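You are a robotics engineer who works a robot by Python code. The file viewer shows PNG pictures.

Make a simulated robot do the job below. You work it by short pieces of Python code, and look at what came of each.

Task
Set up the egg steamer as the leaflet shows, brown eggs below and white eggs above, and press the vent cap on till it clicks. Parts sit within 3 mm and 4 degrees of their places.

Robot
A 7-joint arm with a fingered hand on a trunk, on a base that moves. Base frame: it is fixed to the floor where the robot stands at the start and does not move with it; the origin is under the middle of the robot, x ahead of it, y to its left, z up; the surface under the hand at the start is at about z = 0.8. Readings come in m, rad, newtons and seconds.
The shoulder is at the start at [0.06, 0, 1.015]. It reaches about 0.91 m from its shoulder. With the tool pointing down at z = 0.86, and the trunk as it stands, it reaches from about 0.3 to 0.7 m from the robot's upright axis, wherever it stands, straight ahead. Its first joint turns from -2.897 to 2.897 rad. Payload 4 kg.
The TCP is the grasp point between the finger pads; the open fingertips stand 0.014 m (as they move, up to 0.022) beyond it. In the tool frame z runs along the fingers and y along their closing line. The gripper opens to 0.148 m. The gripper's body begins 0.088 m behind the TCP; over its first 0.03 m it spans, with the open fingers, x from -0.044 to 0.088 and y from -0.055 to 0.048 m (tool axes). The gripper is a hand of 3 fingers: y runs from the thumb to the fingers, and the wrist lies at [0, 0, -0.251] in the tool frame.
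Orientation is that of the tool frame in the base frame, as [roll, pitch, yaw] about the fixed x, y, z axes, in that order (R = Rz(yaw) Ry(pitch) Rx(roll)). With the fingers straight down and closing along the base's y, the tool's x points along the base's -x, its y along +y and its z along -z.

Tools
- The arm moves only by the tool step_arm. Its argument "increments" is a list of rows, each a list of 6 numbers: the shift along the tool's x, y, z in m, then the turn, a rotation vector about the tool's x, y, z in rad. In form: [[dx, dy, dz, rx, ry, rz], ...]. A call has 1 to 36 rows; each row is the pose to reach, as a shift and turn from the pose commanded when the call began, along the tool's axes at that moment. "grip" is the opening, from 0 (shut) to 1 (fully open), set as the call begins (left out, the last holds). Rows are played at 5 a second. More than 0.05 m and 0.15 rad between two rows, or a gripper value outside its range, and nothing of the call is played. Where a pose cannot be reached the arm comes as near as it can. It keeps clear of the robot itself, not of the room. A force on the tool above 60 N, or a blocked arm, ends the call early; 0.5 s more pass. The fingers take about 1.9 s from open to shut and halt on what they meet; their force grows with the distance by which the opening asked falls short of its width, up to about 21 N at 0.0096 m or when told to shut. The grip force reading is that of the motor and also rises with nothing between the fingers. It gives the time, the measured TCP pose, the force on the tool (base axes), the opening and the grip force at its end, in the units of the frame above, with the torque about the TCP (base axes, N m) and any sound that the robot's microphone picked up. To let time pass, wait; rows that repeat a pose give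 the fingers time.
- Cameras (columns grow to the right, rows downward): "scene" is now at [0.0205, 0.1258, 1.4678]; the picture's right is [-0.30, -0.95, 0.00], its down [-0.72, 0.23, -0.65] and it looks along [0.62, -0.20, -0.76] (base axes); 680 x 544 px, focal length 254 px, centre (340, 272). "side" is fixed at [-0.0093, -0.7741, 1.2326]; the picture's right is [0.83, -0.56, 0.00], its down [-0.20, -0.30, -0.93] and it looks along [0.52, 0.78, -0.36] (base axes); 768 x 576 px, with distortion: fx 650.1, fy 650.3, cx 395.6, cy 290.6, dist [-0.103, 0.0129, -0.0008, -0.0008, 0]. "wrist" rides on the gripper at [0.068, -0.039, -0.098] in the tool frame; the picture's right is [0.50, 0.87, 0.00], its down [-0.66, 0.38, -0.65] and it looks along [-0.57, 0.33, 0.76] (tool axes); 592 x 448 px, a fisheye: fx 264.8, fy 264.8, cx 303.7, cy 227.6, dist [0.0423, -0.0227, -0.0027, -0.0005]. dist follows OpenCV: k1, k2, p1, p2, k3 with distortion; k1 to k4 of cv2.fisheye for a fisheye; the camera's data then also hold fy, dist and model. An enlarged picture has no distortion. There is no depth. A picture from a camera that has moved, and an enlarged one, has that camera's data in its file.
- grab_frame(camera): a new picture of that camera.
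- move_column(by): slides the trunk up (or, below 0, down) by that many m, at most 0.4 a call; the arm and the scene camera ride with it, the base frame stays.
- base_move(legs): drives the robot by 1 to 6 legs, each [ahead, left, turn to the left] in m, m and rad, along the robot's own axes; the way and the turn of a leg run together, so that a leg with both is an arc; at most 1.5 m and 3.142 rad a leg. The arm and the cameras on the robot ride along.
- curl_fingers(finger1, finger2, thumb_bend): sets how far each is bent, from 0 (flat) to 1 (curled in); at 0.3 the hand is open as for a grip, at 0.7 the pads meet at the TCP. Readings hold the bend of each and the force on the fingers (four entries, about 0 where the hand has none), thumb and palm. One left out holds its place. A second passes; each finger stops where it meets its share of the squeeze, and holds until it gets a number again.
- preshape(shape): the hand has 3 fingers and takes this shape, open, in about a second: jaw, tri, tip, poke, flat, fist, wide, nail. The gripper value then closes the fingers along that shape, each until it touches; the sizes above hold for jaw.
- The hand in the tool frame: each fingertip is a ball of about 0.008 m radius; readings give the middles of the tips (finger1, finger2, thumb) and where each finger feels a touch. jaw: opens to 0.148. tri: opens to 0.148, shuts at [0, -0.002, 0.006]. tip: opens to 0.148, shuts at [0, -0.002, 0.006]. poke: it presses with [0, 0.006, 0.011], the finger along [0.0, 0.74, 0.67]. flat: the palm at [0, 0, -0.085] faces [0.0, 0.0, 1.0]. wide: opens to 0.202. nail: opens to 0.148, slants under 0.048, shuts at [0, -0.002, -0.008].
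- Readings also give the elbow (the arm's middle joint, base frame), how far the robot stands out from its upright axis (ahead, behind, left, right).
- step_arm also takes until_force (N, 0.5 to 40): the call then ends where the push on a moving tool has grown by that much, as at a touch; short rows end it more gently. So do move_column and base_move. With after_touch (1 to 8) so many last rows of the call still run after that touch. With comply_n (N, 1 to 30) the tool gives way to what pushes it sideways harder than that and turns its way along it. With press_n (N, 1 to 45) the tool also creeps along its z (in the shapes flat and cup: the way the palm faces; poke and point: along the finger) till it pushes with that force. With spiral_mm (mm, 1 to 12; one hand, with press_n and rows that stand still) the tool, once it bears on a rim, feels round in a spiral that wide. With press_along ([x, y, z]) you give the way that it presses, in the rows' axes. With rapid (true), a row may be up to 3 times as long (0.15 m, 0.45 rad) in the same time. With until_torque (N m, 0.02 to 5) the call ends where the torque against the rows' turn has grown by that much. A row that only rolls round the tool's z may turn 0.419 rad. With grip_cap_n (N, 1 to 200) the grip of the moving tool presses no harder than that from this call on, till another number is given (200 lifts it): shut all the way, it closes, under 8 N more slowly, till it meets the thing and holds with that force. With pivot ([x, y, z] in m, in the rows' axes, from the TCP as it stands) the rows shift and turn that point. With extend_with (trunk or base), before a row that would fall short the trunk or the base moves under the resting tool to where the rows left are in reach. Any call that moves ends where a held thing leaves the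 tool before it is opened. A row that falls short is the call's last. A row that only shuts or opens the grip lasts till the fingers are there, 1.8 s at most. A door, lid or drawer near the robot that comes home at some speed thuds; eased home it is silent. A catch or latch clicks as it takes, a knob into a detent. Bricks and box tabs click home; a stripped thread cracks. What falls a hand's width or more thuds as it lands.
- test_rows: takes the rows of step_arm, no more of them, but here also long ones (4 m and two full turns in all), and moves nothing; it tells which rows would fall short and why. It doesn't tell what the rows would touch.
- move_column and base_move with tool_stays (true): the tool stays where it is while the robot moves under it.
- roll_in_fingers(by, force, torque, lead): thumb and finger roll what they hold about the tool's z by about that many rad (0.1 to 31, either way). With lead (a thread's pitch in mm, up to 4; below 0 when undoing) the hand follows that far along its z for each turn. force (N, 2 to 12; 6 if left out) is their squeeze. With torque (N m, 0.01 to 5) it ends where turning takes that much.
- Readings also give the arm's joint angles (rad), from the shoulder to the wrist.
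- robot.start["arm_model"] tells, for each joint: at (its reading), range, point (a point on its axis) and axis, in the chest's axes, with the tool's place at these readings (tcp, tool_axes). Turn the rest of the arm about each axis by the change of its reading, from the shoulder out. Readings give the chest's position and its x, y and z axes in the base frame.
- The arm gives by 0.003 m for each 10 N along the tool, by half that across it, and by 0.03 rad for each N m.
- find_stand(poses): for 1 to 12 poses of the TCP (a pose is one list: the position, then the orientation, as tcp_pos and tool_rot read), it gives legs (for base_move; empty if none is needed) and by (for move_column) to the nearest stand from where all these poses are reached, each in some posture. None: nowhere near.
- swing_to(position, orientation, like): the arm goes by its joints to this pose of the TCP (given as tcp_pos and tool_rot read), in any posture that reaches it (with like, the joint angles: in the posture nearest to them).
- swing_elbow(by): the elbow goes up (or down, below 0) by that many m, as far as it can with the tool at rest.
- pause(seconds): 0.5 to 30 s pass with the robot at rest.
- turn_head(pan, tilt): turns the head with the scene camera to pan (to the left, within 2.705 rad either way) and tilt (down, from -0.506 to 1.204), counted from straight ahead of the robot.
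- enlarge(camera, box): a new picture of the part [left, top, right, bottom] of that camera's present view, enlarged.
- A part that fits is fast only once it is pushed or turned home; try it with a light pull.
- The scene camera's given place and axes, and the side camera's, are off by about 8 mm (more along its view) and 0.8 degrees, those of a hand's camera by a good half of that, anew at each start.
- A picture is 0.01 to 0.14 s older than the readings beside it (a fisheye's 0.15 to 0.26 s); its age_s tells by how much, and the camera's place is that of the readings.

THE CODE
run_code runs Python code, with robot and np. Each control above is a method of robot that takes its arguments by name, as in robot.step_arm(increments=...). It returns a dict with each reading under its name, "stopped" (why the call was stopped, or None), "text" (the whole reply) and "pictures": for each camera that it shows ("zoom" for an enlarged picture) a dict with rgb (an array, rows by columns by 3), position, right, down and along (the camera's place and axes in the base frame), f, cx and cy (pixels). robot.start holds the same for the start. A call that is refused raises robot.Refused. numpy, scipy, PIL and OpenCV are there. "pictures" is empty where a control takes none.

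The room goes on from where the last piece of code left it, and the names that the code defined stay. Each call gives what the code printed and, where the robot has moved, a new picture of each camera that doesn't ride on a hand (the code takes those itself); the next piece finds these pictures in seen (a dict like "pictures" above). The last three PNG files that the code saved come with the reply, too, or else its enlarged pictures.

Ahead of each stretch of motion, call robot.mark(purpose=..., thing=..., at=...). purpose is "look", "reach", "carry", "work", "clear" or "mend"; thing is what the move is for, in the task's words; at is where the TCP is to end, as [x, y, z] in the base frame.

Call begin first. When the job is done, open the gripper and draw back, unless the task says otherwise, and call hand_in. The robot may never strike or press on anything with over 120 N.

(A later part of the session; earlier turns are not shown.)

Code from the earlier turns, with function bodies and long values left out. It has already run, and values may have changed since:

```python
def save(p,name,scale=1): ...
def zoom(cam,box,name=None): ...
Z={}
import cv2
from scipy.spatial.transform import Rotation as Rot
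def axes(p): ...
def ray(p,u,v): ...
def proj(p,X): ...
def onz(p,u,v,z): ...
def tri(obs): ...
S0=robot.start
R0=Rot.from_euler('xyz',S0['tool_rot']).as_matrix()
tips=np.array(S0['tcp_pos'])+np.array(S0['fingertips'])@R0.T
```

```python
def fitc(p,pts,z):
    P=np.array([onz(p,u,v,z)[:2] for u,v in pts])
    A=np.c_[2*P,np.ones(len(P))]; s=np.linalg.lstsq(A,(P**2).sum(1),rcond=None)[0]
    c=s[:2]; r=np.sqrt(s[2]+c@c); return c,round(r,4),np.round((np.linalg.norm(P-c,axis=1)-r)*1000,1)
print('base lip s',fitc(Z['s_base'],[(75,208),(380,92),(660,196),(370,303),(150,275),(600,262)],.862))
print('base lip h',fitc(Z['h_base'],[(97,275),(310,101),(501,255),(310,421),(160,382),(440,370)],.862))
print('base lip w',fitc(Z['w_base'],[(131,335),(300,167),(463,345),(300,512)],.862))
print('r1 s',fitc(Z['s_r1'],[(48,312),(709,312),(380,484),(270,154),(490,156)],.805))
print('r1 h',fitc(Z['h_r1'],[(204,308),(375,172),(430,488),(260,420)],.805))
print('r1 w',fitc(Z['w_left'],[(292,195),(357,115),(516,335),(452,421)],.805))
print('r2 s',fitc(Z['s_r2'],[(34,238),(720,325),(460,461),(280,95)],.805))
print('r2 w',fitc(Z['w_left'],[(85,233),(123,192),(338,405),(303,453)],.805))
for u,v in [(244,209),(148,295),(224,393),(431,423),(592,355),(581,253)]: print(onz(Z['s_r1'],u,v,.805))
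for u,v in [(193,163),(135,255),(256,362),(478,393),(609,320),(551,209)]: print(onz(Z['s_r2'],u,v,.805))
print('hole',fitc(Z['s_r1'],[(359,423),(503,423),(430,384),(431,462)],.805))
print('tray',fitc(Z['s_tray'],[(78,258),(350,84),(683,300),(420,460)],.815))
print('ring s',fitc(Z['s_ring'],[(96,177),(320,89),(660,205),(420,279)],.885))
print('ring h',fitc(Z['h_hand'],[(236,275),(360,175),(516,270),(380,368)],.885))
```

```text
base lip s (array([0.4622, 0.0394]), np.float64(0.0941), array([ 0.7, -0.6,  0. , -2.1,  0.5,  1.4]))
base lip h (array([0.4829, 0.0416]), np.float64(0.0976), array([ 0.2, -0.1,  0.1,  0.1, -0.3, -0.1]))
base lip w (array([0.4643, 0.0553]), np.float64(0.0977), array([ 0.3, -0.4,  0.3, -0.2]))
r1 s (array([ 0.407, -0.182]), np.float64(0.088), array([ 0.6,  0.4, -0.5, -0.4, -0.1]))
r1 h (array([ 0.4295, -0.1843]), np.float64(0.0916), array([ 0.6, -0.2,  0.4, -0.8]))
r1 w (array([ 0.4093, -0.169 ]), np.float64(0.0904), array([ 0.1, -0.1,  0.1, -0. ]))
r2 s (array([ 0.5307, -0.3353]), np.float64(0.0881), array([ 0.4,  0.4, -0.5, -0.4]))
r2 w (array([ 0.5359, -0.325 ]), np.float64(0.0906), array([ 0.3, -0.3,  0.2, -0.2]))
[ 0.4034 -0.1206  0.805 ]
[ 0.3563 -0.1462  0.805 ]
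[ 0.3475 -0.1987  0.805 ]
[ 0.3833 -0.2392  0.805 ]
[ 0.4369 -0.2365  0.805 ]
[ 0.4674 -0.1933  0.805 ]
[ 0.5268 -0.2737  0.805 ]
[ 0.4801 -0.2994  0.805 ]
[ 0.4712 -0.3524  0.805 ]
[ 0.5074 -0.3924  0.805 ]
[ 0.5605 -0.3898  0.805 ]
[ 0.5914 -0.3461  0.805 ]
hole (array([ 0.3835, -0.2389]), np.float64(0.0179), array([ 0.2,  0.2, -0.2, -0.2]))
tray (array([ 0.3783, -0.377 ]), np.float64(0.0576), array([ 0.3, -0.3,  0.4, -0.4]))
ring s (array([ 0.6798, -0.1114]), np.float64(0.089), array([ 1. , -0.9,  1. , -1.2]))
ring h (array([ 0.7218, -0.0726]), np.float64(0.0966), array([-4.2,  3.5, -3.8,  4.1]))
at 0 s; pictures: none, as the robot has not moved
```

```python
src='''
import numpy as np, cv2
from scipy.spatial.transform import Rotation as Rot
from scipy.optimize import least_squares
from scipy import ndimage as ndi
from PIL import Image, ImageDraw
def axes(p):
    if '_A' not in p:
        M=np.array([p['right'],p['down'],p['along']],float)
        U,S,Vt=np.linalg.svd(M); p['_A']=U@Vt
    return p['_A']
def camdirs(p,uv):
    uv=np.atleast_2d(np.array(uv,float)); fy=p.get('fy',p['f'])
    x=(uv[:,0]-p['cx'])/p['f']; y=(uv[:,1]-p['cy'])/fy; m=p.get('model')
    if m=='fisheye':
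        td=np.maximum(np.hypot(x,y),1e-9); k=p['dist']; t=td.copy()
        for i in range(25): t=td/(1+k[0]*t**2+k[1]*t**4+k[2]*t**6+k[3]*t**8)
        d=np.stack([np.sin(t)*x/td,np.sin(t)*y/td,np.cos(t)],1)
    elif m=='radial':
        q=cv2.undistortPoints(np.stack([x,y],1)[:,None,:],np.eye(3),np.array(p['dist']))[:,0]; d=np.c_[q,np.ones(len(q))]
    else: d=np.stack([x,y,np.ones(len(x))],1)
    return d/np.linalg.norm(d,axis=1)[:,None]
def campix(p,c):
    fy=p.get('fy',p['f']); m=p.get('model')
    if m=='fisheye':
        r=np.hypot(c[:,0],c[:,1]); t=np.arctan2(r,c[:,2]); k=p['dist']
        td=t*(1+k[0]*t**2+k[1]*t**4+k[2]*t**6+k[3]*t**8)
        x=td*c[:,0]/np.maximum(r,1e-9); y=td*c[:,1]/np.maximum(r,1e-9)
    else:
        x=c[:,0]/c[:,2]; y=c[:,1]/c[:,2]
        if m=='radial':
            k=p['dist']; r2=x*x+y*y; s=1+k[0]*r2+k[1]*r2**2+k[4]*r2**3
            x,y=x*s+2*k[2]*x*y+k[3]*(r2+2*x*x), y*s+k[2]*(r2+2*y*y)+2*k[3]*x*y
    return np.stack([p['f']*x+p['cx'],fy*y+p['cy']],1)
P={}; PRI={}
for c,(st,sr) in dict(side=(.008,.012),scene=(.008,.012),wrist=(.004,.007)).items():
    for i in range(6): P[c+str(i)]=0.; PRI[c+str(i)]=(0.,st if i<3 else sr)
def pose(p,Q=None):
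    Q=P if Q is None else Q
    c=p['cam']; A=axes(p)
    t=np.array([Q[c+str(i)] for i in range(3)]); r=np.array([Q[c+str(i)] for i in range(3,6)])
    o=np.array(p['position'])+A.T@t; B=cv2.Rodrigues(r)[0]@A
    s=p.get('shot')
    if s is not None and s+'_0' in Q:
        o=o+np.array([Q[s+'_%d'%i] for i in range(3)]); B=B@cv2.Rodrigues(np.array([Q[s+'_%d'%i] for i in range(3,6)]))[0].T
    return o,B
def proj(p,X,Q=None):
    o,A=pose(p,Q); return campix(p,(np.atleast_2d(X)-o)@A.T)
def rays(p,uv,Q=None):
    o,A=pose(p,Q); return o,camdirs(p,uv)@A
def onz(p,u,v,z):
    o,d=rays(p,[(u,v)]); d=d[0]; return o+d*(z-o[2])/d[2]
def tri(obs):
    A=np.zeros((3,3));b=np.zeros(3);R=[]
    for p,u,v in obs:
        o,d=rays(p,[(u,v)]);d=d[0];M=np.eye(3)-np.outer(d,d);A+=M;b+=M@o;R.append((o,M))
    X=np.linalg.solve(A,b); return X,[round(float(np.linalg.norm(M@(X-o)))*1000,1) for o,M in R]
def cpts(c,th): return np.stack([c[0]+c[3]*np.cos(th),c[1]+c[3]*np.sin(th),np.full(len(th),c[2])],1)
def cnorm(p,c,th):
    a=proj(p,cpts(c,th)); t=proj(p,cpts(c,th+1e-3))-a; t/=np.linalg.norm(t,axis=1)[:,None]
    n=np.stack([t[:,1],-t[:,0]],1)
    out=proj(p,cpts((c[0],c[1],c[2],c[3]+1e-4),th))-a
    return a,n*np.sign((out*n).sum(1))[:,None]
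def edges(p,c,w=3,n=90,arc=None,thr=2.5,pol=0,sig=0.8):
    th=np.linspace(0,2*np.pi,n,endpoint=False)
    if arc is not None:
        o,_=pose(p); t0=np.arctan2(o[1]-c[1],o[0]-c[0])
        th=np.concatenate([t0+np.radians(np.arange(a,b,360/n)) for a,b in arc])
    a,nn=cnorm(p,c,th)
    if '_g' not in p: p['_g']=ndi.gaussian_filter(p['rgb'].astype(np.float32),(sig,sig,0))
    g=p['_g']; H,W=g.shape[:2]
    s=np.arange(-w-1,w+1.01,.25); tt=np.stack([-nn[:,1],nn[:,0]],1)
    prof=0
    for k in (-1.5,0,1.5):
        xy=a[:,None,:]+s[None,:,None]*nn[:,None,:]+k*tt[:,None,:]-0.5
        prof=prof+np.stack([ndi.map_coordinates(g[...,ch],[xy[...,1],xy[...,0]],order=1,mode='nearest') for ch in range(3)],-1)/3
    d=(prof[:,4:]-prof[:,:-4]); ss=s[2:-2]
    m=np.linalg.norm(d,axis=-1)/np.sqrt(3) if pol==0 else np.maximum(pol*d.mean(-1),0)
    T=[];U=[]
    for i in range(len(th)):
        if not(4<a[i,0]<W-4 and 4<a[i,1]<H-4): continue
        j=int(np.argmax(m[i]))
        if j<2 or j>len(ss)-3 or m[i,j]<thr: continue
        lo=max(0,j-4);hi=min(len(ss),j+5); ww=np.maximum(m[i,lo:hi]-.6*m[i,j],0)
        T.append(th[i]);U.append(a[i]+nn[i]*(ww@ss[lo:hi])/ww.sum())
    return np.array(U).reshape(-1,2)
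def cres(p,c,uv,Q=None):
    o,d=rays(p,uv,Q); X=o+d*((c[2]-o[2])/d[:,2])[:,None]
    th=np.arctan2(X[:,1]-c[1],X[:,0]-c[0])
    for it in range(2):
        a=proj(p,cpts(c,th),Q); t=(proj(p,cpts(c,th+1e-3),Q)-a)/1e-3
        if it==0: th=th+np.clip(((uv-a)*t).sum(1)/(t*t).sum(1),-.2,.2)
    t/=np.linalg.norm(t,axis=1)[:,None]
    return (uv-a)[:,0]*t[:,1]-(uv-a)[:,1]*t[:,0]
def solve(obs,free,verbose=True,fs=1.5):
    # obs: (kind,pic,fn,uv,sigma)
    def res(x,parts=False):
        Q=dict(P);Q.update(zip(free,x));R=[]
        for kind,p,fn,uv,sg in obs:
            if len(uv)==0: R.append(np.zeros(0)); continue
            if kind=='c': R.append(cres(p,fn(Q),np.array(uv,float),Q)/sg)
            elif kind=='p': R.append((proj(p,np.array(fn(Q),float),Q)-np.array(uv,float)).ravel()/sg)
            else: R.append(np.atleast_1d(fn(Q))/sg)
        if parts: return R
        R.append(np.array([(Q[k]-PRI[k][0])/PRI[k][1] for k in free if k in PRI]))
        return np.concatenate(R)
    s=least_squares(res,np.array([P[k] for k in free]),loss='soft_l1',f_scale=fs,x_scale=1e-3,max_nfev=30)
    P.update(zip(free,map(float,s.x)))
    sd=np.sqrt(np.diag(np.linalg.pinv(s.jac.T@s.jac)))
    if verbose: print('  '.join('%s=%.4f(%.1f)'%(k,P[k],1000*e) for k,e in zip(free,sd)))
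    return [r*o[4] for r,o in zip(res(s.x,True),obs)]
def overlay(p,circles=(),pts=(),name='a.png',scale=1.5,crop=None):
    im=Image.fromarray(p['rgb'].astype(np.uint8)); im=im.resize((int(im.width*scale),int(im.height*scale)),Image.LANCZOS); D=ImageDraw.Draw(im)
    for c in circles:
        for u,v in proj(p,cpts(c,np.linspace(0,2*np.pi,max(24,int(c[3]*900)),endpoint=False)))*scale: D.rectangle([u-1,v-1,u,v],fill=(255,0,255))
    for u,v in np.array(pts).reshape(-1,2)*scale: D.rectangle([u-1,v-1,u+1,v+1],fill=(255,255,0))
    if crop: im=im.crop([int(a*scale) for a in crop])
    if name: im.save(name)
    return im
'''
open('geo.py','w').write(src); exec(src)
for k in Z: Z[k]['cam']={'s':'side','h':'scene','w':'wrist'}[k[0]]
P.update(bx=.465,by=.05,zl=.862,rlo=.096,rli=.092,zs=.854,rso=.102,rsi=.085,zf=.83,rf=.061,zt=.8,
 ax=.41,ay=-.172,aa=1.63,cx_=.535,cy_=-.327,ca=1.63,zr=.805,Rr=.09,Rh=.0625,rh=.018,
 tx=.38,ty=-.37,ztr=.815,rto=.058,rti=.053,gx=.70,gy=-.09,zg=.875,kx=.565,ky=-.1,zk=.815,zkn=.85)
C=dict(lipo=lambda Q:(Q['bx'],Q['by'],Q['zl'],Q['rlo']),lipi=lambda Q:(Q['bx'],Q['by'],Q['zl'],Q['rli']),
 sho=lambda Q:(Q['bx'],Q['by'],Q['zs'],Q['rso']),shi=lambda Q:(Q['bx'],Q['by'],Q['zs'],Q['rsi']),
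 rec=lambda Q:(Q['bx'],Q['by'],Q['zf'],Q['rf']),
 r1=lambda Q:(Q['ax'],Q['ay'],Q['zr'],Q['Rr']),r2=lambda Q:(Q['cx_'],Q['cy_'],Q['zr'],Q['Rr']),
 tro=lambda Q:(Q['tx'],Q['ty'],Q['ztr'],Q['rto']),tri=lambda Q:(Q['tx'],Q['ty'],Q['ztr'],Q['rti']),
 glo=lambda Q:(Q['gx'],Q['gy'],Q['zg'],Q['rlo']),gli=lambda Q:(Q['gx'],Q['gy'],Q['zg'],Q['rli']))
def hole(x,y,a,i,z='zr'): return lambda Q:(Q[x]+Q['Rh']*np.cos(Q[a]+i*2*np.pi/7),Q[y]+Q['Rh']*np.sin(Q[a]+i*2*np.pi/7),Q[z],Q['rh'])
for i in range(7): C['h1%d'%i]=hole('ax','ay','aa',i); C['h2%d'%i]=hole('cx_','cy_','ca',i)
O=[]
def oc(k,c,uv,s=1.5): O.append(('c',Z[k],C[c],np.array(uv,float),s))
def op(k,fn,uv,s=1.5): O.append(('p',Z[k],fn,np.array(uv,float),s))
oc('s_base','lipo',[(75,208),(380,92),(660,196),(370,303),(150,275),(600,262)])
oc('h_base','lipo',[(97,275),(310,101),(501,255),(310,421),(160,382),(440,370)])
oc('w_base','lipo',[(131,335),(300,167),(463,345),(300,512)])
oc('s_base','sho',[(58,228),(677,218),(370,335)]); oc('h_base','sho',[(88,280),(509,262),(310,441)])
oc('s_base','shi',[(112,222),(375,124),(623,213)])
oc('s_base','rec',[(184,270),(375,199),(555,262)]);oc('h_base','rec',[(178,295),(305,186),(426,275),(300,388)]);oc('w_base','rec',[(202,343),(300,243),(397,345),(300,447)])
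oc('s_r1','r1',[(48,312),(709,312),(380,484),(270,154),(490,156)]);oc('h_r1','r1',[(204,308),(375,172),(430,488)]);oc('w_left','r1',[(292,195),(357,115),(516,335),(452,421)])
oc('s_r2','r2',[(34,238),(720,325),(460,461),(280,95)]);oc('w_left','r2',[(85,233),(123,192),(338,405),(303,453)])
oc('s_tray','tro',[(78,258),(350,84),(683,300),(420,460)])
oc('s_ring','glo',[(96,177),(320,89),(660,205),(420,279)]);oc('h_hand','glo',[(236,275),(360,175),(516,270),(380,362)],4)
for i,uv in enumerate([(244,209),(148,295),(224,393),(431,423),(592,355),(581,253)]): op('s_r1',lambda Q,i=i:C['h1%d'%i](Q)[:3],uv,2)
for i,uv in enumerate([(193,163),(135,255),(256,362),(478,393),(609,320),(551,209)]): op('s_r2',lambda Q,i=i:C['h2%d'%i](Q)[:3],uv,2)
for i,uv in [(0,(274,265)),(1,(275,360)),(2,(372,429)),(6,(362,215))]: op('h_r1',lambda Q,i=i:C['h1%d'%i](Q)[:3],uv,2)
cap=lambda Q:(Q['kx'],Q['ky'],Q['zk'])
op('s_r1',cap,(642,46));op('h_r1',cap,(145,116));op('w_base',cap,(37,356))
kn=lambda Q:(Q['ax'],Q['ay'],Q['zkn'])
op('s_r1',kn,(380,146));op('h_r1',kn,(411,259));op('w_left',kn,(383,292))
OT=[('p',Z['s_hand'],lambda Q:tips[0],np.array((186.5,523)),4),('p',Z['s_hand'],lambda Q:tips[2],np.array((483,549)),4),
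 ('p',Z['h_hand'],lambda Q:tips[0],np.array((202,494)),4),('p',Z['h_hand'],lambda Q:tips[1],np.array((131,249)),4),('p',Z['h_hand'],lambda Q:tips[2],np.array((467,295)),4)]
cams=[c+str(i) for c in('side','scene','wrist') for i in range(6)]
PRI['ztr']=(.815,.003)
free=cams+'bx by zl rlo zs rso rsi zf rf ax ay aa cx_ cy_ ca zr Rr Rh tx ty ztr rto gx gy zg kx ky zk zkn'.split()
R=solve(O+OT,free)
for r in R: print(np.round(r,1),end=' ')
```

```text
side0=0.0001(4.4)  side1=-0.0018(2.2)  side2=0.0039(6.0)  side3=-0.0059(1.6)  side4=0.0034(4.5)  side5=0.0023(2.5)  scene0=-0.0027(3.6)  scene1=0.0040(2.6)  scene2=-0.0009(3.7)  scene3=0.0131(4.0)  scene4=-0.0003(6.1)  scene5=-0.0060(4.3)  wrist0=-0.0048(1.9)  wrist1=-0.0038(1.9)  wrist2=0.0021(2.0)  wrist3=0.0043(4.7)  wrist4=-0.0001(4.2)  wrist5=0.0020(4.2)  bx=0.4641(1.6)  by=0.0497(1.6)  zl=0.8664(2.1)  rlo=0.0950(0.7)  zs=0.8590(2.1)  rso=0.1006(0.7)  rsi=0.0831(0.7)  zf=0.8391(2.3)  rf=0.0607(0.5)  ax=0.4120(1.7)  ay=-0.1706(2.1)  aa=1.6166(7.5)  cx_=0.5368(2.4)  cy_=-0.3247(2.9)  ca=1.6307(6.4)  zr=0.8065(2.5)  Rr=0.0892(0.6)  Rh=0.0625(0.5)  tx=0.3843(4.1)  ty=-0.3665(5.7)  ztr=0.8150(3.0)  rto=0.0584(0.5)  gx=0.7171(3.4)  gy=-0.0685(2.8)  zg=0.8732(2.4)  kx=0.5600(2.2)  ky=-0.1008(2.1)  zk=0.8149(2.5)  zkn=0.8526(2.2)
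[ 1.2 -0.5  0.2  2.  -0.4 -2.8] [-1.   1.1 -2.5 -0.3  0.8 -1.3] [-0.5  0.7 -1.6 -0.8] [ 0.4 -0.2  0.4] [-0.6  0.5 -0.5] [-0.3  0.3  0.3] [-0.7 -0.5 -0.7] [ 0.1  1.   0.2 -0.4] [-0.2  0.6  0.7  1.1] [-0.7  0.6  0.6  0.1 -0.5] [ 1.  -0.5 -0.8] [-0.1 -0.2 -0.   0.4] [-0.   0.1  0.5 -0.2] [-0.6  0.6 -0.5 -0.2] [-0.4  0.6 -0.4  0.6] [0.8 1.  0.6 0.9] [ 4.3  1.4  0.9 -4.5] [ 2.6 -0.8] [ 1.  -1.9] [-1.3 -1.2] [-2.8 -0.6] [-1.1  0.7] [1.8 0.1] [ 0.4 -0. ] [ 0.3 -0. ] [ 0.  -0.6] [-0.2  0. ] [-0.2 -0.8] [-0.2 -0.4] [-0.8 92.9] [93.7 68.2] [115.2 -14.6] [-88.2  48.8] [-0.4  0.2] [0.4 0.2] [-0.6  1.4] [0.1 0.1] [ 0.1 -0.3] [-0.   0.1] [ 2.3 -1.2] [ 1.6 -1.8] [1.7 0.6] [0.6 2.5] [-1.9  2.6]
at 0 s; pictures: none, as the robot has not moved
```

```python
O=[o for o in O if not(o[0]=='p' and o[1] is Z['h_r1'] and o[4]==2)]
for i,uv in [(6,(274,265)),(0,(275,360)),(1,(372,429)),(5,(362,215))]: op('h_r1',lambda Q,i=i:C['h1%d'%i](Q)[:3],uv,2)
R=solve(O+OT,free,False)
P['rli']=P['rlo']-.004
def E(k,c,w=3,n=60,arc=None,pol=0,sg=1.5,thr=2.5):
    p=Z[k] if isinstance(k,str) else k
    return ('c',p,C[c],edges(p,C[c](P),w=w,n=n,arc=arc,pol=pol,thr=thr),sg)
def build0(w=3):
    L=[E('s_base','lipo',w),E('s_base','lipi',w),E('s_base','sho',w,arc=[(-95,95)]),E('s_base','shi',w,arc=[(95,265)]),E('s_base','rec',w,arc=[(100,260)]),
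       E('h_base','lipo',w),E('h_base','lipi',w),E('h_base','sho',w,arc=[(-95,95)]),E('h_base','rec',w,arc=[(-140,140)]),
       E('w_base','lipo',2,arc=[(60,300)]),E('w_base','rec',2),
       E('s_r1','r1',w),E('s_r2','r2',w),E('h_r1','r1',w,arc=[(-180,20)]),E('w_left','r1',2),E('w_left','r2',2),
       E('s_tray','tro',w),E('s_tray','tri',w),E('s_ring','glo',w),E('s_ring','gli',w),E('h_hand','glo',w),E('h_hand','gli',w)]
    for i in range(7):
        L+=[E('s_r1','h1%d'%i,w,n=16),E('s_r2','h2%d'%i,w,n=16),E('w_left','h1%d'%i,2,n=12),E('w_left','h2%d'%i,2,n=12)]
        if i in(0,1,5,6): L.append(E('h_r1','h1%d'%i,w,n=16))
    return L
OP=[o for o in O if o[0]=='p' and o[4]==1.5]
free+=['rli','rh','rti']
for it in range(2):
    O0=build0(); R=solve(O0+OP+OT,free,it==1,fs=.7)
print([round(float(np.median(abs(r))),2) for r in R if len(r)])
overlay(Z['s_base'],[C[c](P) for c in('lipo','lipi','sho','shi','rec')],name='a.png')
overlay(Z['h_hand'],[C[c](P) for c in('lipo','lipi','glo','gli')],name='b.png')
overlay(Z['w_left'],[C[c](P) for c in C],name='c.png')
```

```text
side0=-0.0023(4.4)  side1=-0.0006(1.9)  side2=0.0040(7.0)  side3=-0.0077(0.5)  side4=0.0003(4.5)  side5=0.0032(1.7)  scene0=0.0035(2.4)  scene1=0.0076(1.2)  scene2=-0.0006(4.1)  scene3=0.0075(1.3)  scene4=0.0117(3.5)  scene5=-0.0136(3.7)  wrist0=-0.0032(1.1)  wrist1=-0.0010(1.1)  wrist2=0.0044(1.7)  wrist3=0.0032(2.1)  wrist4=-0.0006(3.2)  wrist5=0.0010(3.7)  bx=0.4670(1.4)  by=0.0530(1.1)  zl=0.8657(2.1)  rlo=0.0951(0.7)  zs=0.8577(2.2)  rso=0.1010(0.8)  rsi=0.0836(0.7)  zf=0.8378(2.3)  rf=0.0611(0.5)  ax=0.4141(1.5)  ay=-0.1682(2.1)  aa=1.6274(4.9)  cx_=0.5396(2.3)  cy_=-0.3228(3.3)  ca=1.6274(4.9)  zr=0.8049(2.5)  Rr=0.0896(0.7)  Rh=0.0628(0.5)  tx=0.3842(4.3)  ty=-0.3664(6.3)  ztr=0.8150(3.0)  rto=0.0584(0.5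)  gx=0.7234(2.9)  gy=-0.0643(2.2)  zg=0.8718(2.1)  kx=0.5636(2.0)  ky=-0.0978(2.0)  zk=0.8134(2.5)  zkn=0.8512(2.3)  rli=0.0907(0.7)  rh=0.0183(0.1)  rti=0.0528(0.4)
[0.08, 0.1, 0.11, 0.08, 0.16, 0.16, 0.11, 0.15, 0.25, 0.45, 0.2, 0.1, 0.1, 0.08, 0.06, 0.16, 0.29, 1.06, 0.09, 0.09, 0.29, 0.37, 0.05, 0.03, 0.11, 0.17, 0.04, 0.06, 0.08, 0.13, 0.16, 0.06, 0.07, 0.08, 0.13, 0.1, 0.06, 0.08, 0.12, 0.13, 0.06, 0.06, 0.15, 0.17, 0.05, 0.05, 0.17, 0.18, 0.05, 0.05, 0.08, 0.13, 0.2, 0.1, 0.24, 0.3, 1.89, 0.27, 1.24, 0.19, 1.06, 1.15, 0.47, 2.93, 1.75]
at 0 s; pictures: a.png, b.png, c.png
```

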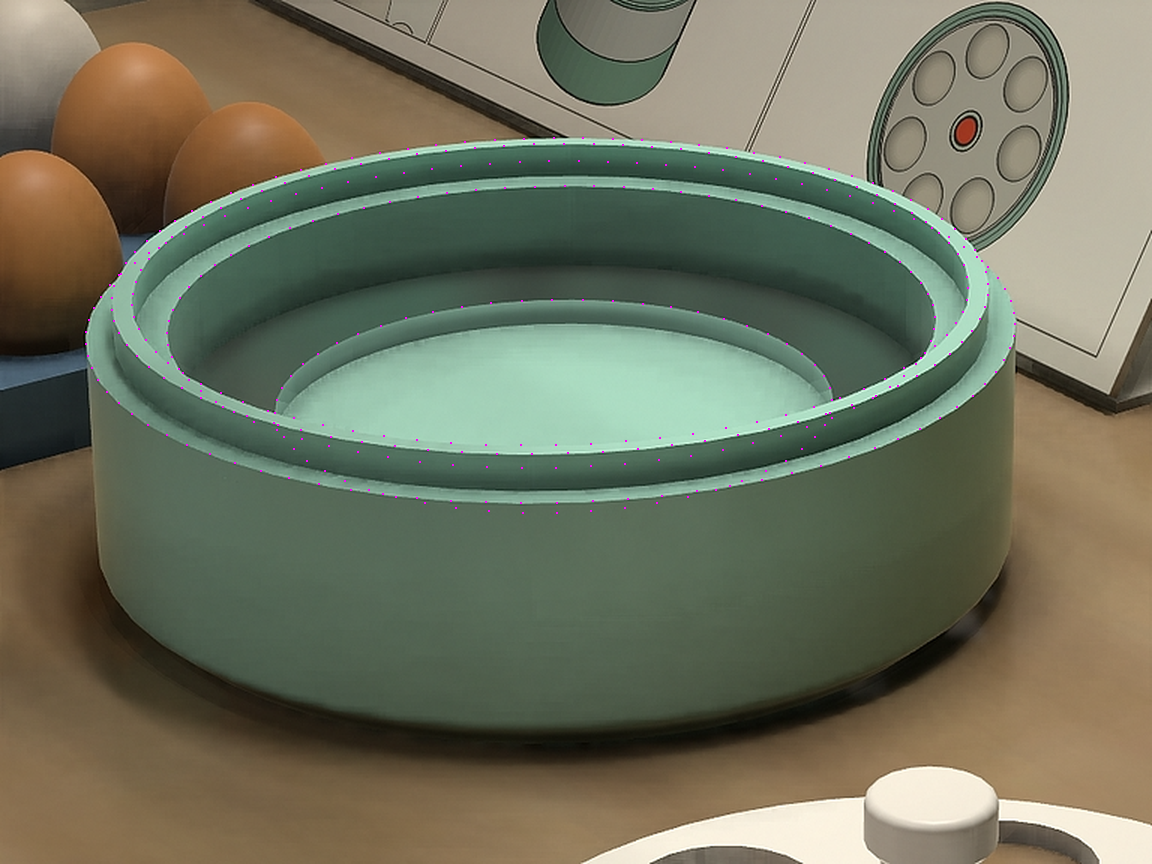

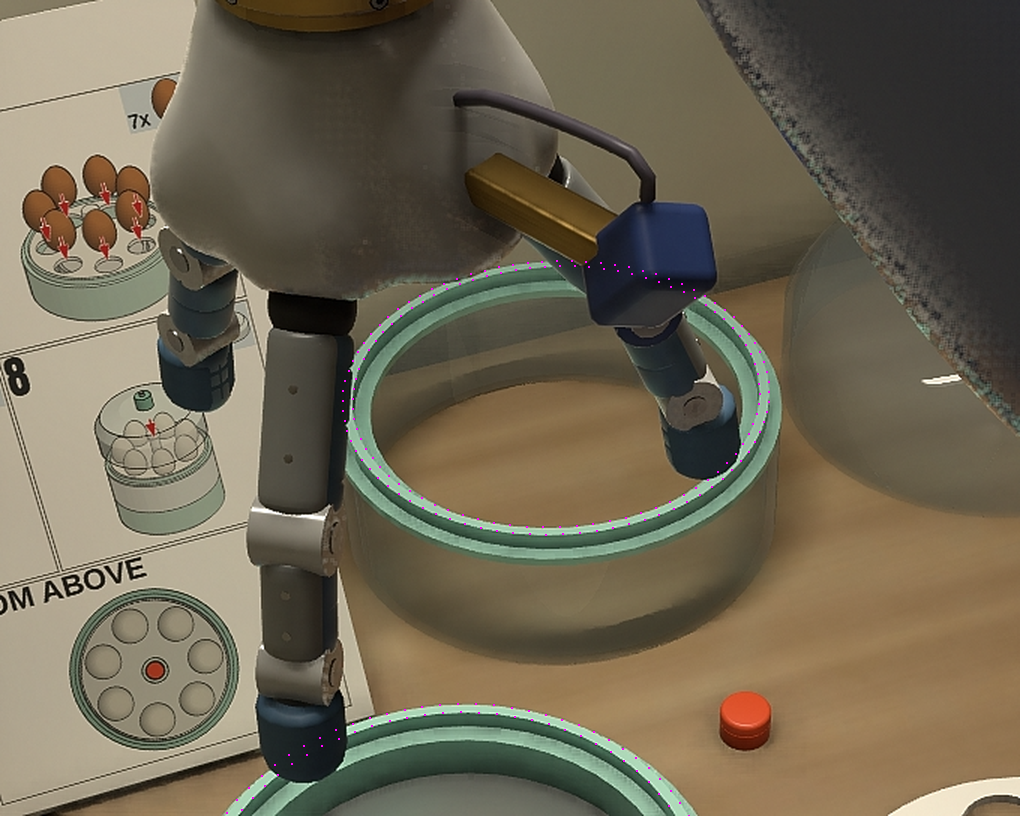

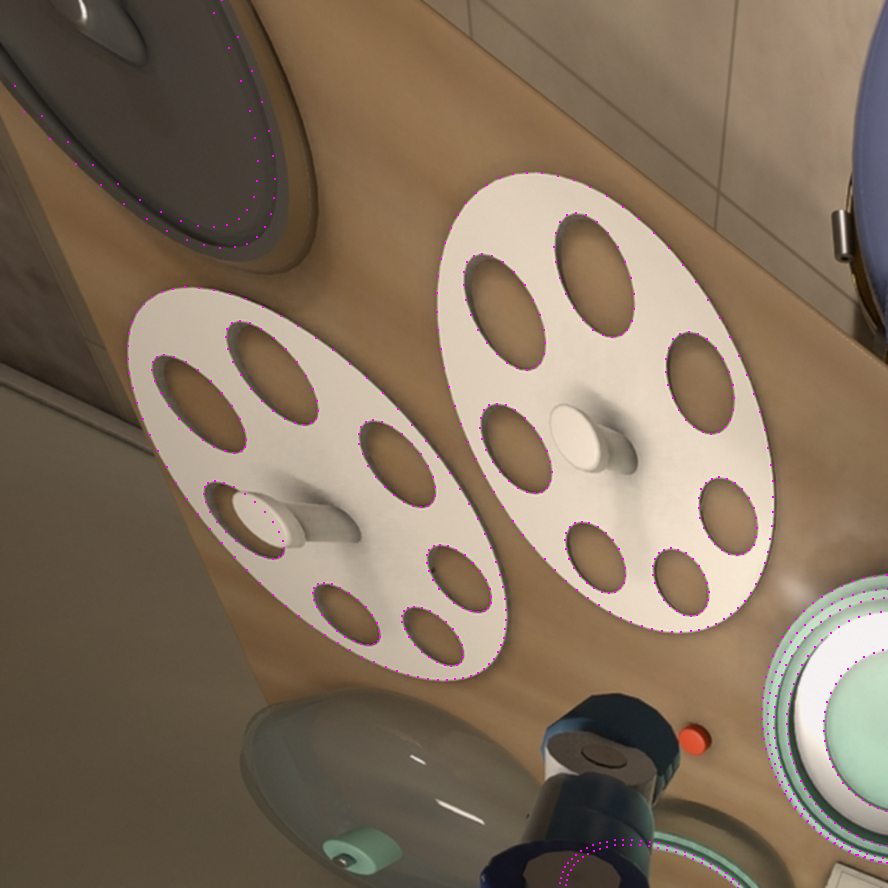

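```python
def zoom(cam,box,name=None):
    r=robot.enlarge(camera=cam,box=[float(b) for b in box]); p=r['pictures']['zoom']; p['cam']=cam
    if name: save(p,name)
    return p
Z['w_top']=zoom('wrist',[280,0,480,100],'a.png')
save(Z['w_eggs'],'b.png',1.5)
Z['w_ring']=zoom('wrist',[110,140,250,280],'c.png')
for k in('scene','side'):
    Z[k[0]+'_all' if k=='side' else 'h_all']=dict(S0['pictures'][k],cam=k)
for uv in [(179,404),(184,298),(300,367),(403,326)]: print('table h',onz(Z['h_all'],*uv,.8))
for uv in [(167,283),(497,551),(763,377)]: print('table s',onz(Z['s_all'],*uv,.8))
print('chest front',tri([(Z['h_all'],375,364),(Z['s_all'],225,385)]))
for z in (.78,.82,.85): print(onz(Z['h_all'],375,364,z))
print('leaflet',tri([(Z['h_all'],138,204),(Z['s_all'],366,127)]),onz(Z['h_all'],185,299,.8),onz(Z['s_all'],434,310,.8))
```

```text
table h [0.2776 0.458  0.8   ]
table h [0.6041 0.4702 0.8   ]
table h [0.2746 0.1629 0.8   ]
table h [ 0.2983 -0.1444  0.8   ]
table s [0.2736 0.4563 0.8   ]
table s [ 0.3267 -0.4366  0.8   ]
table s [ 0.8696 -0.4015  0.8   ]
chest front (array([ 0.2189, -0.0225,  0.8138]), [1.6, 1.6])
[ 0.2279 -0.0299  0.78  ]
[ 0.2154 -0.0209  0.82  ]
[ 0.2059 -0.0141  0.85  ]
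leaflet (array([0.744 , 0.4778, 1.0633]), [1.0, 1.0]) [0.5989 0.4669 0.8   ] [0.6266 0.0616 0.8   ]
at 0 s; pictures: a.png, b.png, c.png
```

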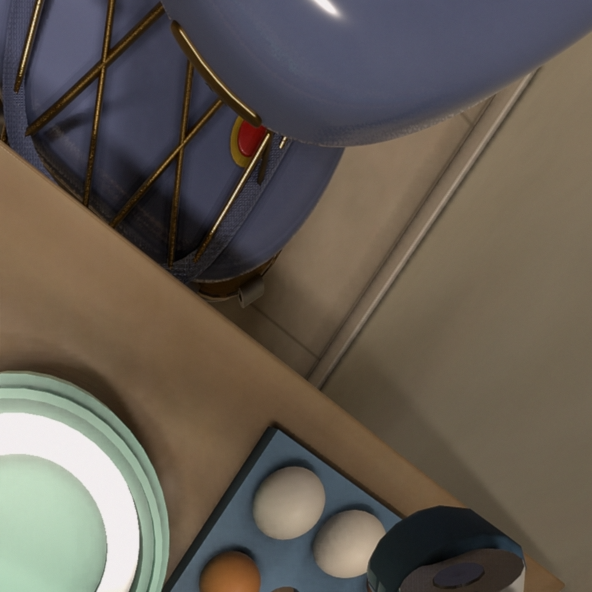

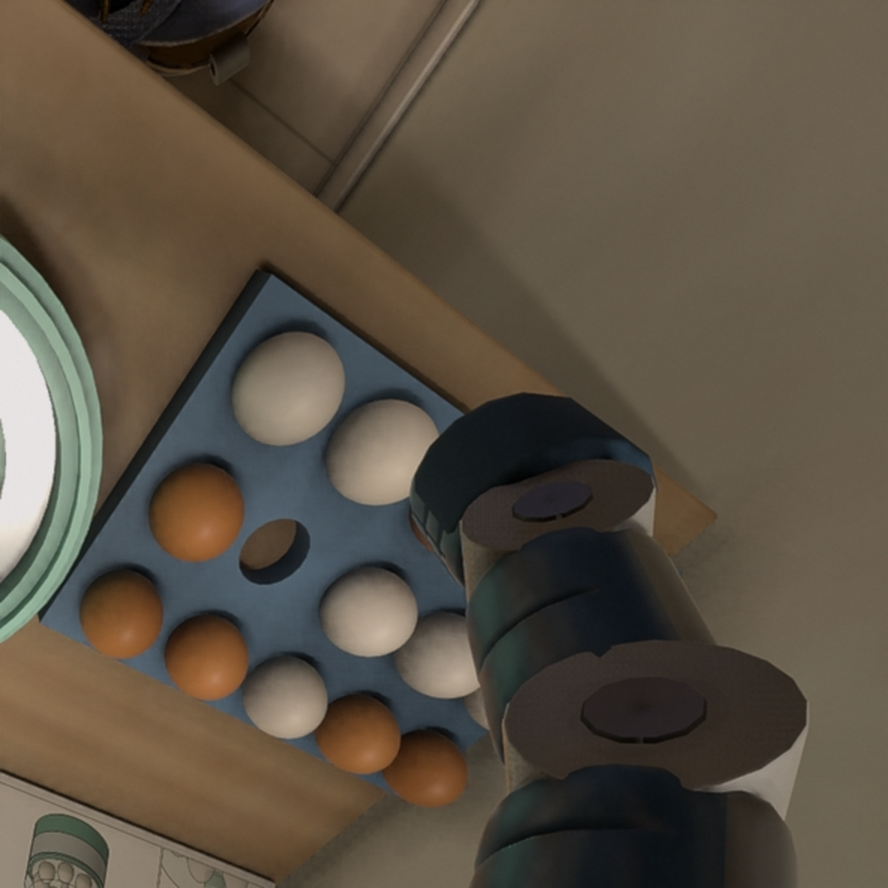

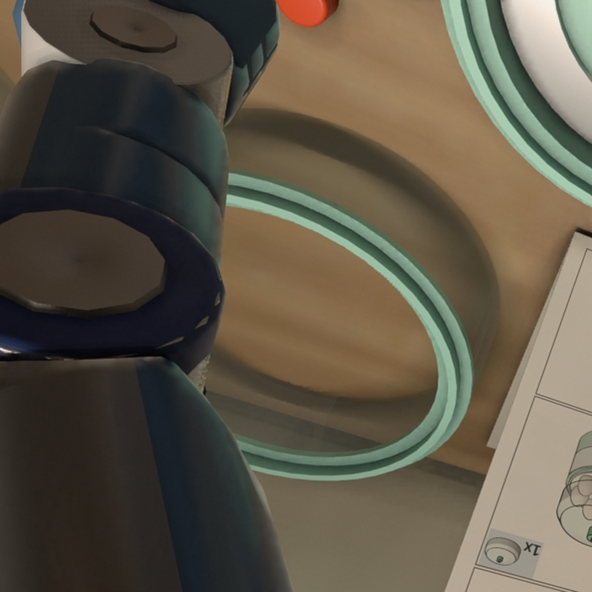

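```python
Z['h_floor']=zoom('scene',[200,380,400,540],'a.png')
# ring refit
C['gsi']=lambda Q:(Q['gx'],Q['gy'],Q['zg']-(Q['zl']-Q['zs']),Q['rsi'])
C['gso']=lambda Q:(Q['gx'],Q['gy'],Q['zg']-(Q['zl']-Q['zs']),Q['rso'])
Og=[('c',Z['w_ring'],C['glo'],np.array([(250,183.),(461,380),(340,475)]),2),('c',Z['s_ring'],C['glo'],np.array([(96,177.),(320,89),(660,205),(420,279)]),1),
 ('c',Z['h_ring'],C['glo'],np.array([(398,205.),(250,322),(200,108)]),2)]
R=solve(Og,['gx','gy','zg']);print(R)
def buildg(w=3): return [E('s_ring','glo',w),E('s_ring','gli',w),E('h_ring','glo',w,arc=[(-60,100)]),E('h_ring','gli',w,arc=[(-60,100)]),E('s_ring','gsi',w,arc=[(100,260)]),E('w_ring','glo',2,arc=[(-150,-10)]),E('w_ring','gsi',2,arc=[(-150,-10)])]
for it in range(2): R=solve(buildg(),['gx','gy','zg'],fs=.7)
print([round(float(np.median(abs(r))),2) for r in R if len(r)])
im1=overlay(Z['w_ring'],[C[c](P) for c in('glo','gli','gsi','gso')],name='b.png')
im2=overlay(Z['s_ring'],[C[c](P) for c in('glo','gli','gsi','gso')],name='c.png')
for nm,a,b,c in [('tray near right top',(350,454),(634,291),(271/1.5,273/1.5)),('tray near left top',(57,238),(41,497),None),('near right bottom',(352,505),(636,307),None)]:
    print(nm,tri([(Z['s_eggs'],*a),(Z['h_eggs'],*b)]+([(Z['w_eggs'],*c)] if c else [])))
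print('far right',tri([(Z['h_eggs'],559,31),(Z['w_eggs'],46/1.5,624/1.5)]))
```

```text
gx=0.7214(1.1)  gy=-0.0655(1.1)  zg=0.8721(0.7)
[array([-12.3559,  -6.81  ,   3.296 ]), array([-0.056 , -0.4308, -1.4042,  0.4863]), array([ 2.8883, -8.5275, -2.2015])]
gx=0.7232(0.3)  gy=-0.0643(0.3)  zg=0.8718(0.2)
gx=0.7236(0.2)  gy=-0.0640(0.1)  zg=0.8717(0.1)
[0.1, 0.07, 0.08, 0.1, 0.08, 0.41, 0.33]
tray near right top (array([0.3203, 0.1617, 0.8203]), [0.3, 0.4, 0.1])
tray near left top (array([0.3053, 0.4529, 0.8198]), [1.2, 1.2])
near right bottom (array([0.3203, 0.1636, 0.8003]), [0.1, 0.1])
far right (array([0.4951, 0.1731, 0.8256]), [0.8, 0.8])
at 0 s; pictures: a.png, b.png, c.png
```

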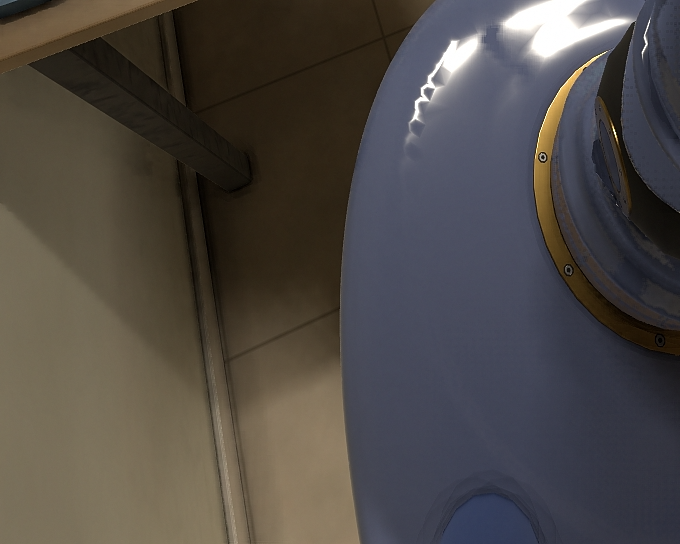

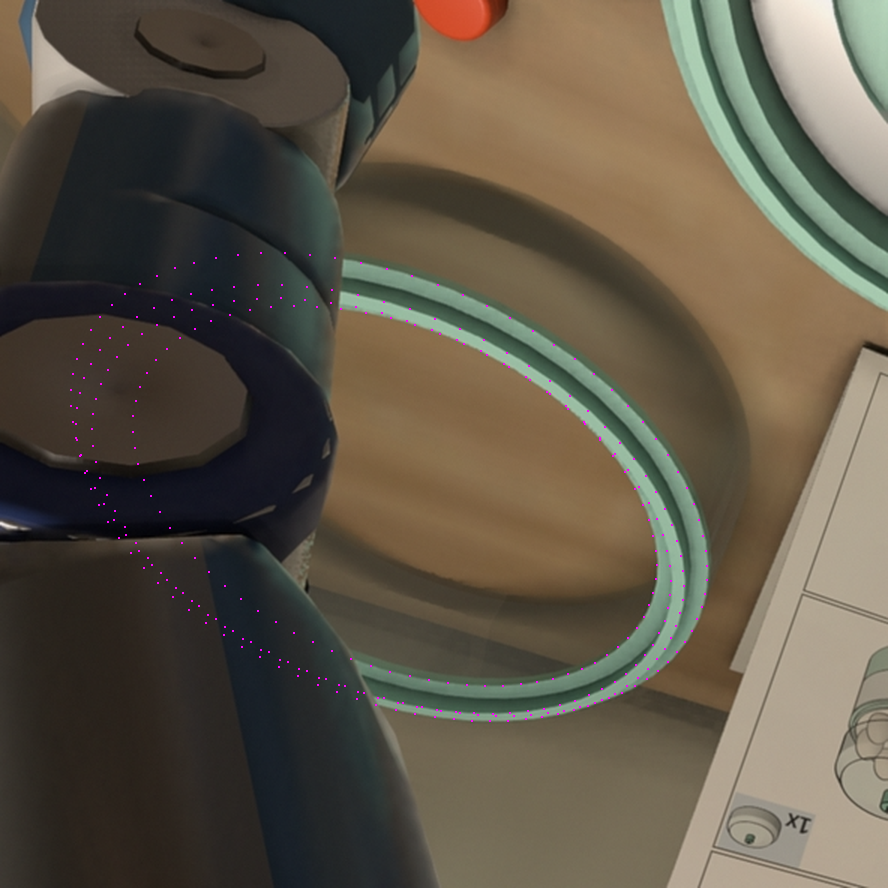

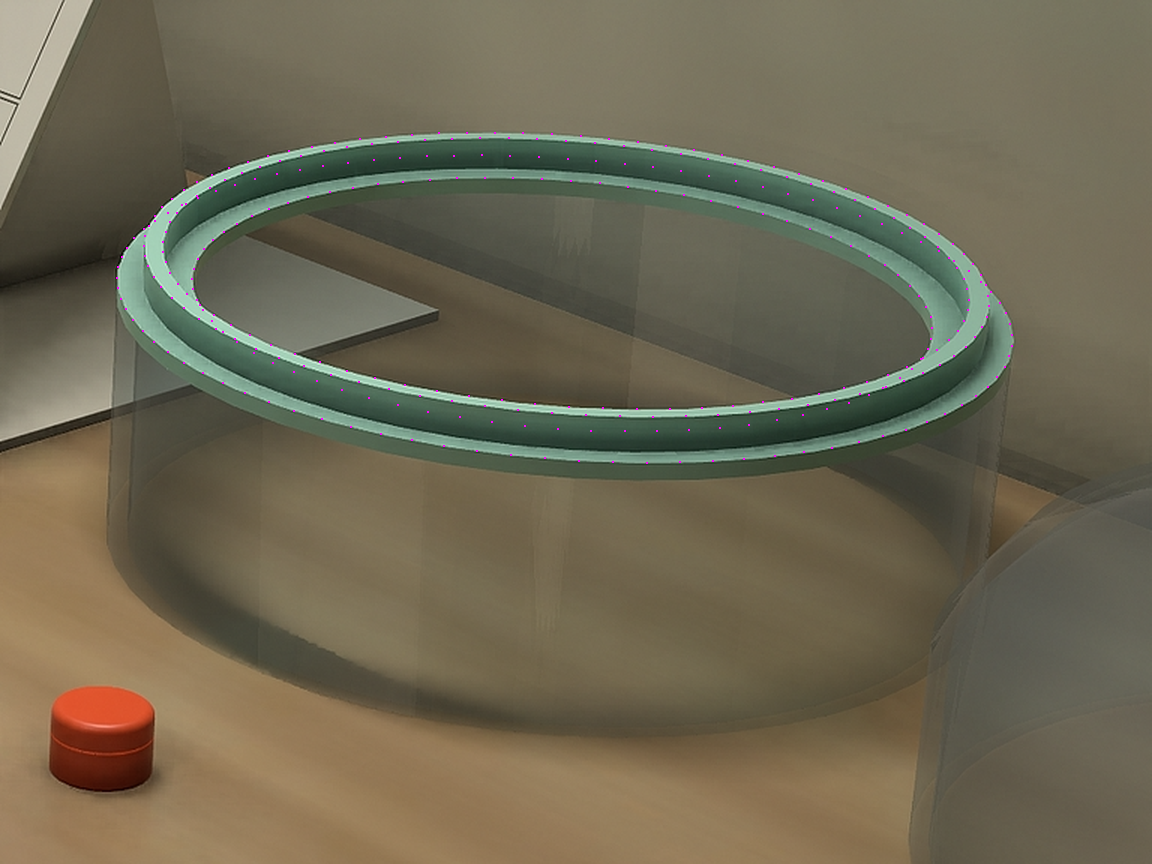

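```python
for uv in [(186,190),(208,340),(226,530)]: print('skirting',onz(Z['h_floor'],*uv,.08),onz(Z['h_floor'],uv[0]+20,uv[1],0))
_t=np.linspace(-np.pi/2,np.pi/2,61); _a=np.linspace(0,2*np.pi,96,endpoint=False)
def eggpts(c,a,b,k):
    r=a*np.cos(_t)*(1-k*np.sin(_t)); z=b*np.sin(_t)
    return np.stack([(c[0]+r[:,None]*np.cos(_a)).ravel(),(c[1]+r[:,None]*np.sin(_a)).ravel(),np.repeat(c[2]+z,len(_a))],1)
def edge_at(p,a,nn,w,thr=3):
    if '_g' not in p: p['_g']=ndi.gaussian_filter(p['rgb'].astype(np.float32),(.8,.8,0))
    g=p['_g'];H,W=g.shape[:2]; s=np.arange(-w-1,w+1.01,.25); tt=np.stack([-nn[:,1],nn[:,0]],1); prof=0
    for k in(-1,0,1):
        xy=a[:,None,:]+s[None,:,None]*nn[:,None,:]+k*tt[:,None,:]-.5
        prof=prof+np.stack([ndi.map_coordinates(g[...,ch],[xy[...,1],xy[...,0]],order=1,mode='nearest') for ch in range(3)],-1)/3
    m=np.linalg.norm(prof[:,4:]-prof[:,:-4],axis=-1)/1.732; ss=s[2:-2]; U=[];N=[]
    for i in range(len(a)):
        j=int(np.argmax(m[i]))
        if j<2 or j>len(ss)-3 or m[i,j]<thr or not(4<a[i,0]<W-4 and 4<a[i,1]<H-4): continue
        lo=max(0,j-4);hi=min(len(ss),j+5); ww=np.maximum(m[i,lo:hi]-.6*m[i,j],0)
        U.append(a[i]+nn[i]*(ww@ss[lo:hi])/ww.sum());N.append(nn[i])
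    return np.array(U).reshape(-1,2),np.array(N).reshape(-1,2)
def SIL(p,fn,w=4,ang=(0,360),n=32,sg=1.,thr=3):
    ph=np.radians(np.arange(ang[0],ang[1],360/n)); nn=np.stack([np.cos(ph),-np.sin(ph)],1)
    uv=proj(p,fn(P)); a=uv[np.argmax(uv@nn.T,0)]
    U,N=edge_at(p,a,nn,w,thr)
    idx=np.argmax(uv@N.T,0) if len(U) else []
    return ('f',p,lambda Q:((proj(p,fn(Q)[idx],Q)-U)*N).sum(1),U,sg)
def gridxy(Q,r,c):
    t=Q['et']; return np.array([Q['ex'],Q['ey']])+(r-1)*Q['ep']*np.array([np.cos(t),np.sin(t)])+(2-c)*Q['ep']*np.array([-np.sin(t),np.cos(t)])
# r: 0 near..2 far ; c: 0 left..4 right
COL={(2,0):'B',(2,1):'B',(2,2):'W',(2,3):'B',(2,4):'B',(1,0):'W',(1,1):'W',(1,2):'W',(1,4):'B',(0,0):'B',(0,1):'W',(0,2):'B',(0,3):'W',(0,4):'W'}
HC={(2,0):(92,201),(2,1):(204,166),(2,2):(311,133),(2,3):(414,101),(2,4):(514,70),(1,0):(92,300),(1,1):(209,261),(1,2):(321,224),(1,4):(535,154),(0,0):(91,410),(0,1):(215,367),(0,2):(334,326),(0,3):(448,286),(0,4):(558,248)}
P.update(ex=.40,ey=.313,et=.057,ep=.058,ez=.832,ea=.0215,eb=.028,ek=.08)
R=solve([('p',Z['h_eggs'],lambda Q,k=k:[*gridxy(Q,*k),Q['ez']],np.array(uv),1) for k,uv in HC.items()],['ex','ey','et','ep'])
def eggfn(k): return lambda Q:eggpts([*gridxy(Q,*k),Q['ez']],Q['ea'],Q['eb'],Q['ek'])
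for w in(8,4,3):
    OE=[SIL(Z['h_eggs'],eggfn(k),min(w,4),n=16) for k in HC]+[SIL(Z['s_eggs'],eggfn(k),w,(-25,205) if k in[(0,4),(1,4)] else (60,180)) for k in HC if k!=(2,4)]+[SIL(Z['w_eggs'],eggfn(k),3,n=16) for k in[(0,4),(1,4),(2,4),(2,3),(2,2),(1,2)]]
    R=solve(OE,'ex ey et ep ez ea eb ek'.split(),w==3,fs=.7)
print([round(float(np.median(abs(r))),2) for r in R if len(r)])
def hull(p,X):
    uv=proj(p,X); return uv[cv2.convexHull(uv.astype(np.float32),returnPoints=False)[:,0]][::2]
overlay(Z['s_eggs'],pts=np.concatenate([hull(Z['s_eggs'],eggfn(k)(P)) for k in [(0,4),(1,4),(0,0),(1,2),(2,0)]]),name='a.png')
overlay(Z['h_eggs'],pts=np.concatenate([hull(Z['h_eggs'],eggfn(k)(P))[::2] for k in HC]),name='b.png')
for k in HC: print(k,COL[k],gridxy(P,*k))
```

```text
skirting [0.3103 0.4705 0.08  ] [0.3186 0.463  0.    ]
skirting [0.1407 0.4595 0.08  ] [0.14   0.4537 0.    ]
skirting [-0.0325  0.4586  0.08  ] [-0.0424  0.4552  0.    ]
ex=0.4037(0.3)  ey=0.3141(0.2)  et=0.0555(2.4)  ep=0.0584(0.1)
ex=0.4018(0.1)  ey=0.3132(0.1)  et=0.0480(0.9)  ep=0.0583(0.0)  ez=0.8342(0.4)  ea=0.0212(0.1)  eb=0.0297(0.3)  ek=0.0227(17.8)
[1.39, 1.1, 1.47, 1.79, 1.19, 0.97, 0.64, 0.44, 1.84, 2.27, 1.94, 1.08, 0.78, 0.74, 0.9, 1.1, 1.32, 1.75, 0.89, 0.52, 0.12, 1.38, 1.74, 1.66, 1.17, 0.91, 1.06, 1.18, 0.79, 1.64, 1.36, 1.07, 0.22]
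(2, 0) B [0.4544 0.4324]
(2, 1) B [0.4572 0.3742]
(2, 2) W [0.46  0.316]
(2, 3) B [0.4628 0.2578]
(2, 4) B [0.4656 0.1995]
(1, 0) W [0.3962 0.4296]
(1, 1) W [0.399  0.3714]
(1, 2) W [0.4018 0.3132]
(1, 4) B [0.4074 0.1967]
(0, 0) B [0.338  0.4268]
(0, 1) W [0.3408 0.3686]
(0, 2) B [0.3435 0.3104]
(0, 3) W [0.3463 0.2522]
(0, 4) W [0.3491 0.194 ]
at 0 s; pictures: a.png, b.png
```

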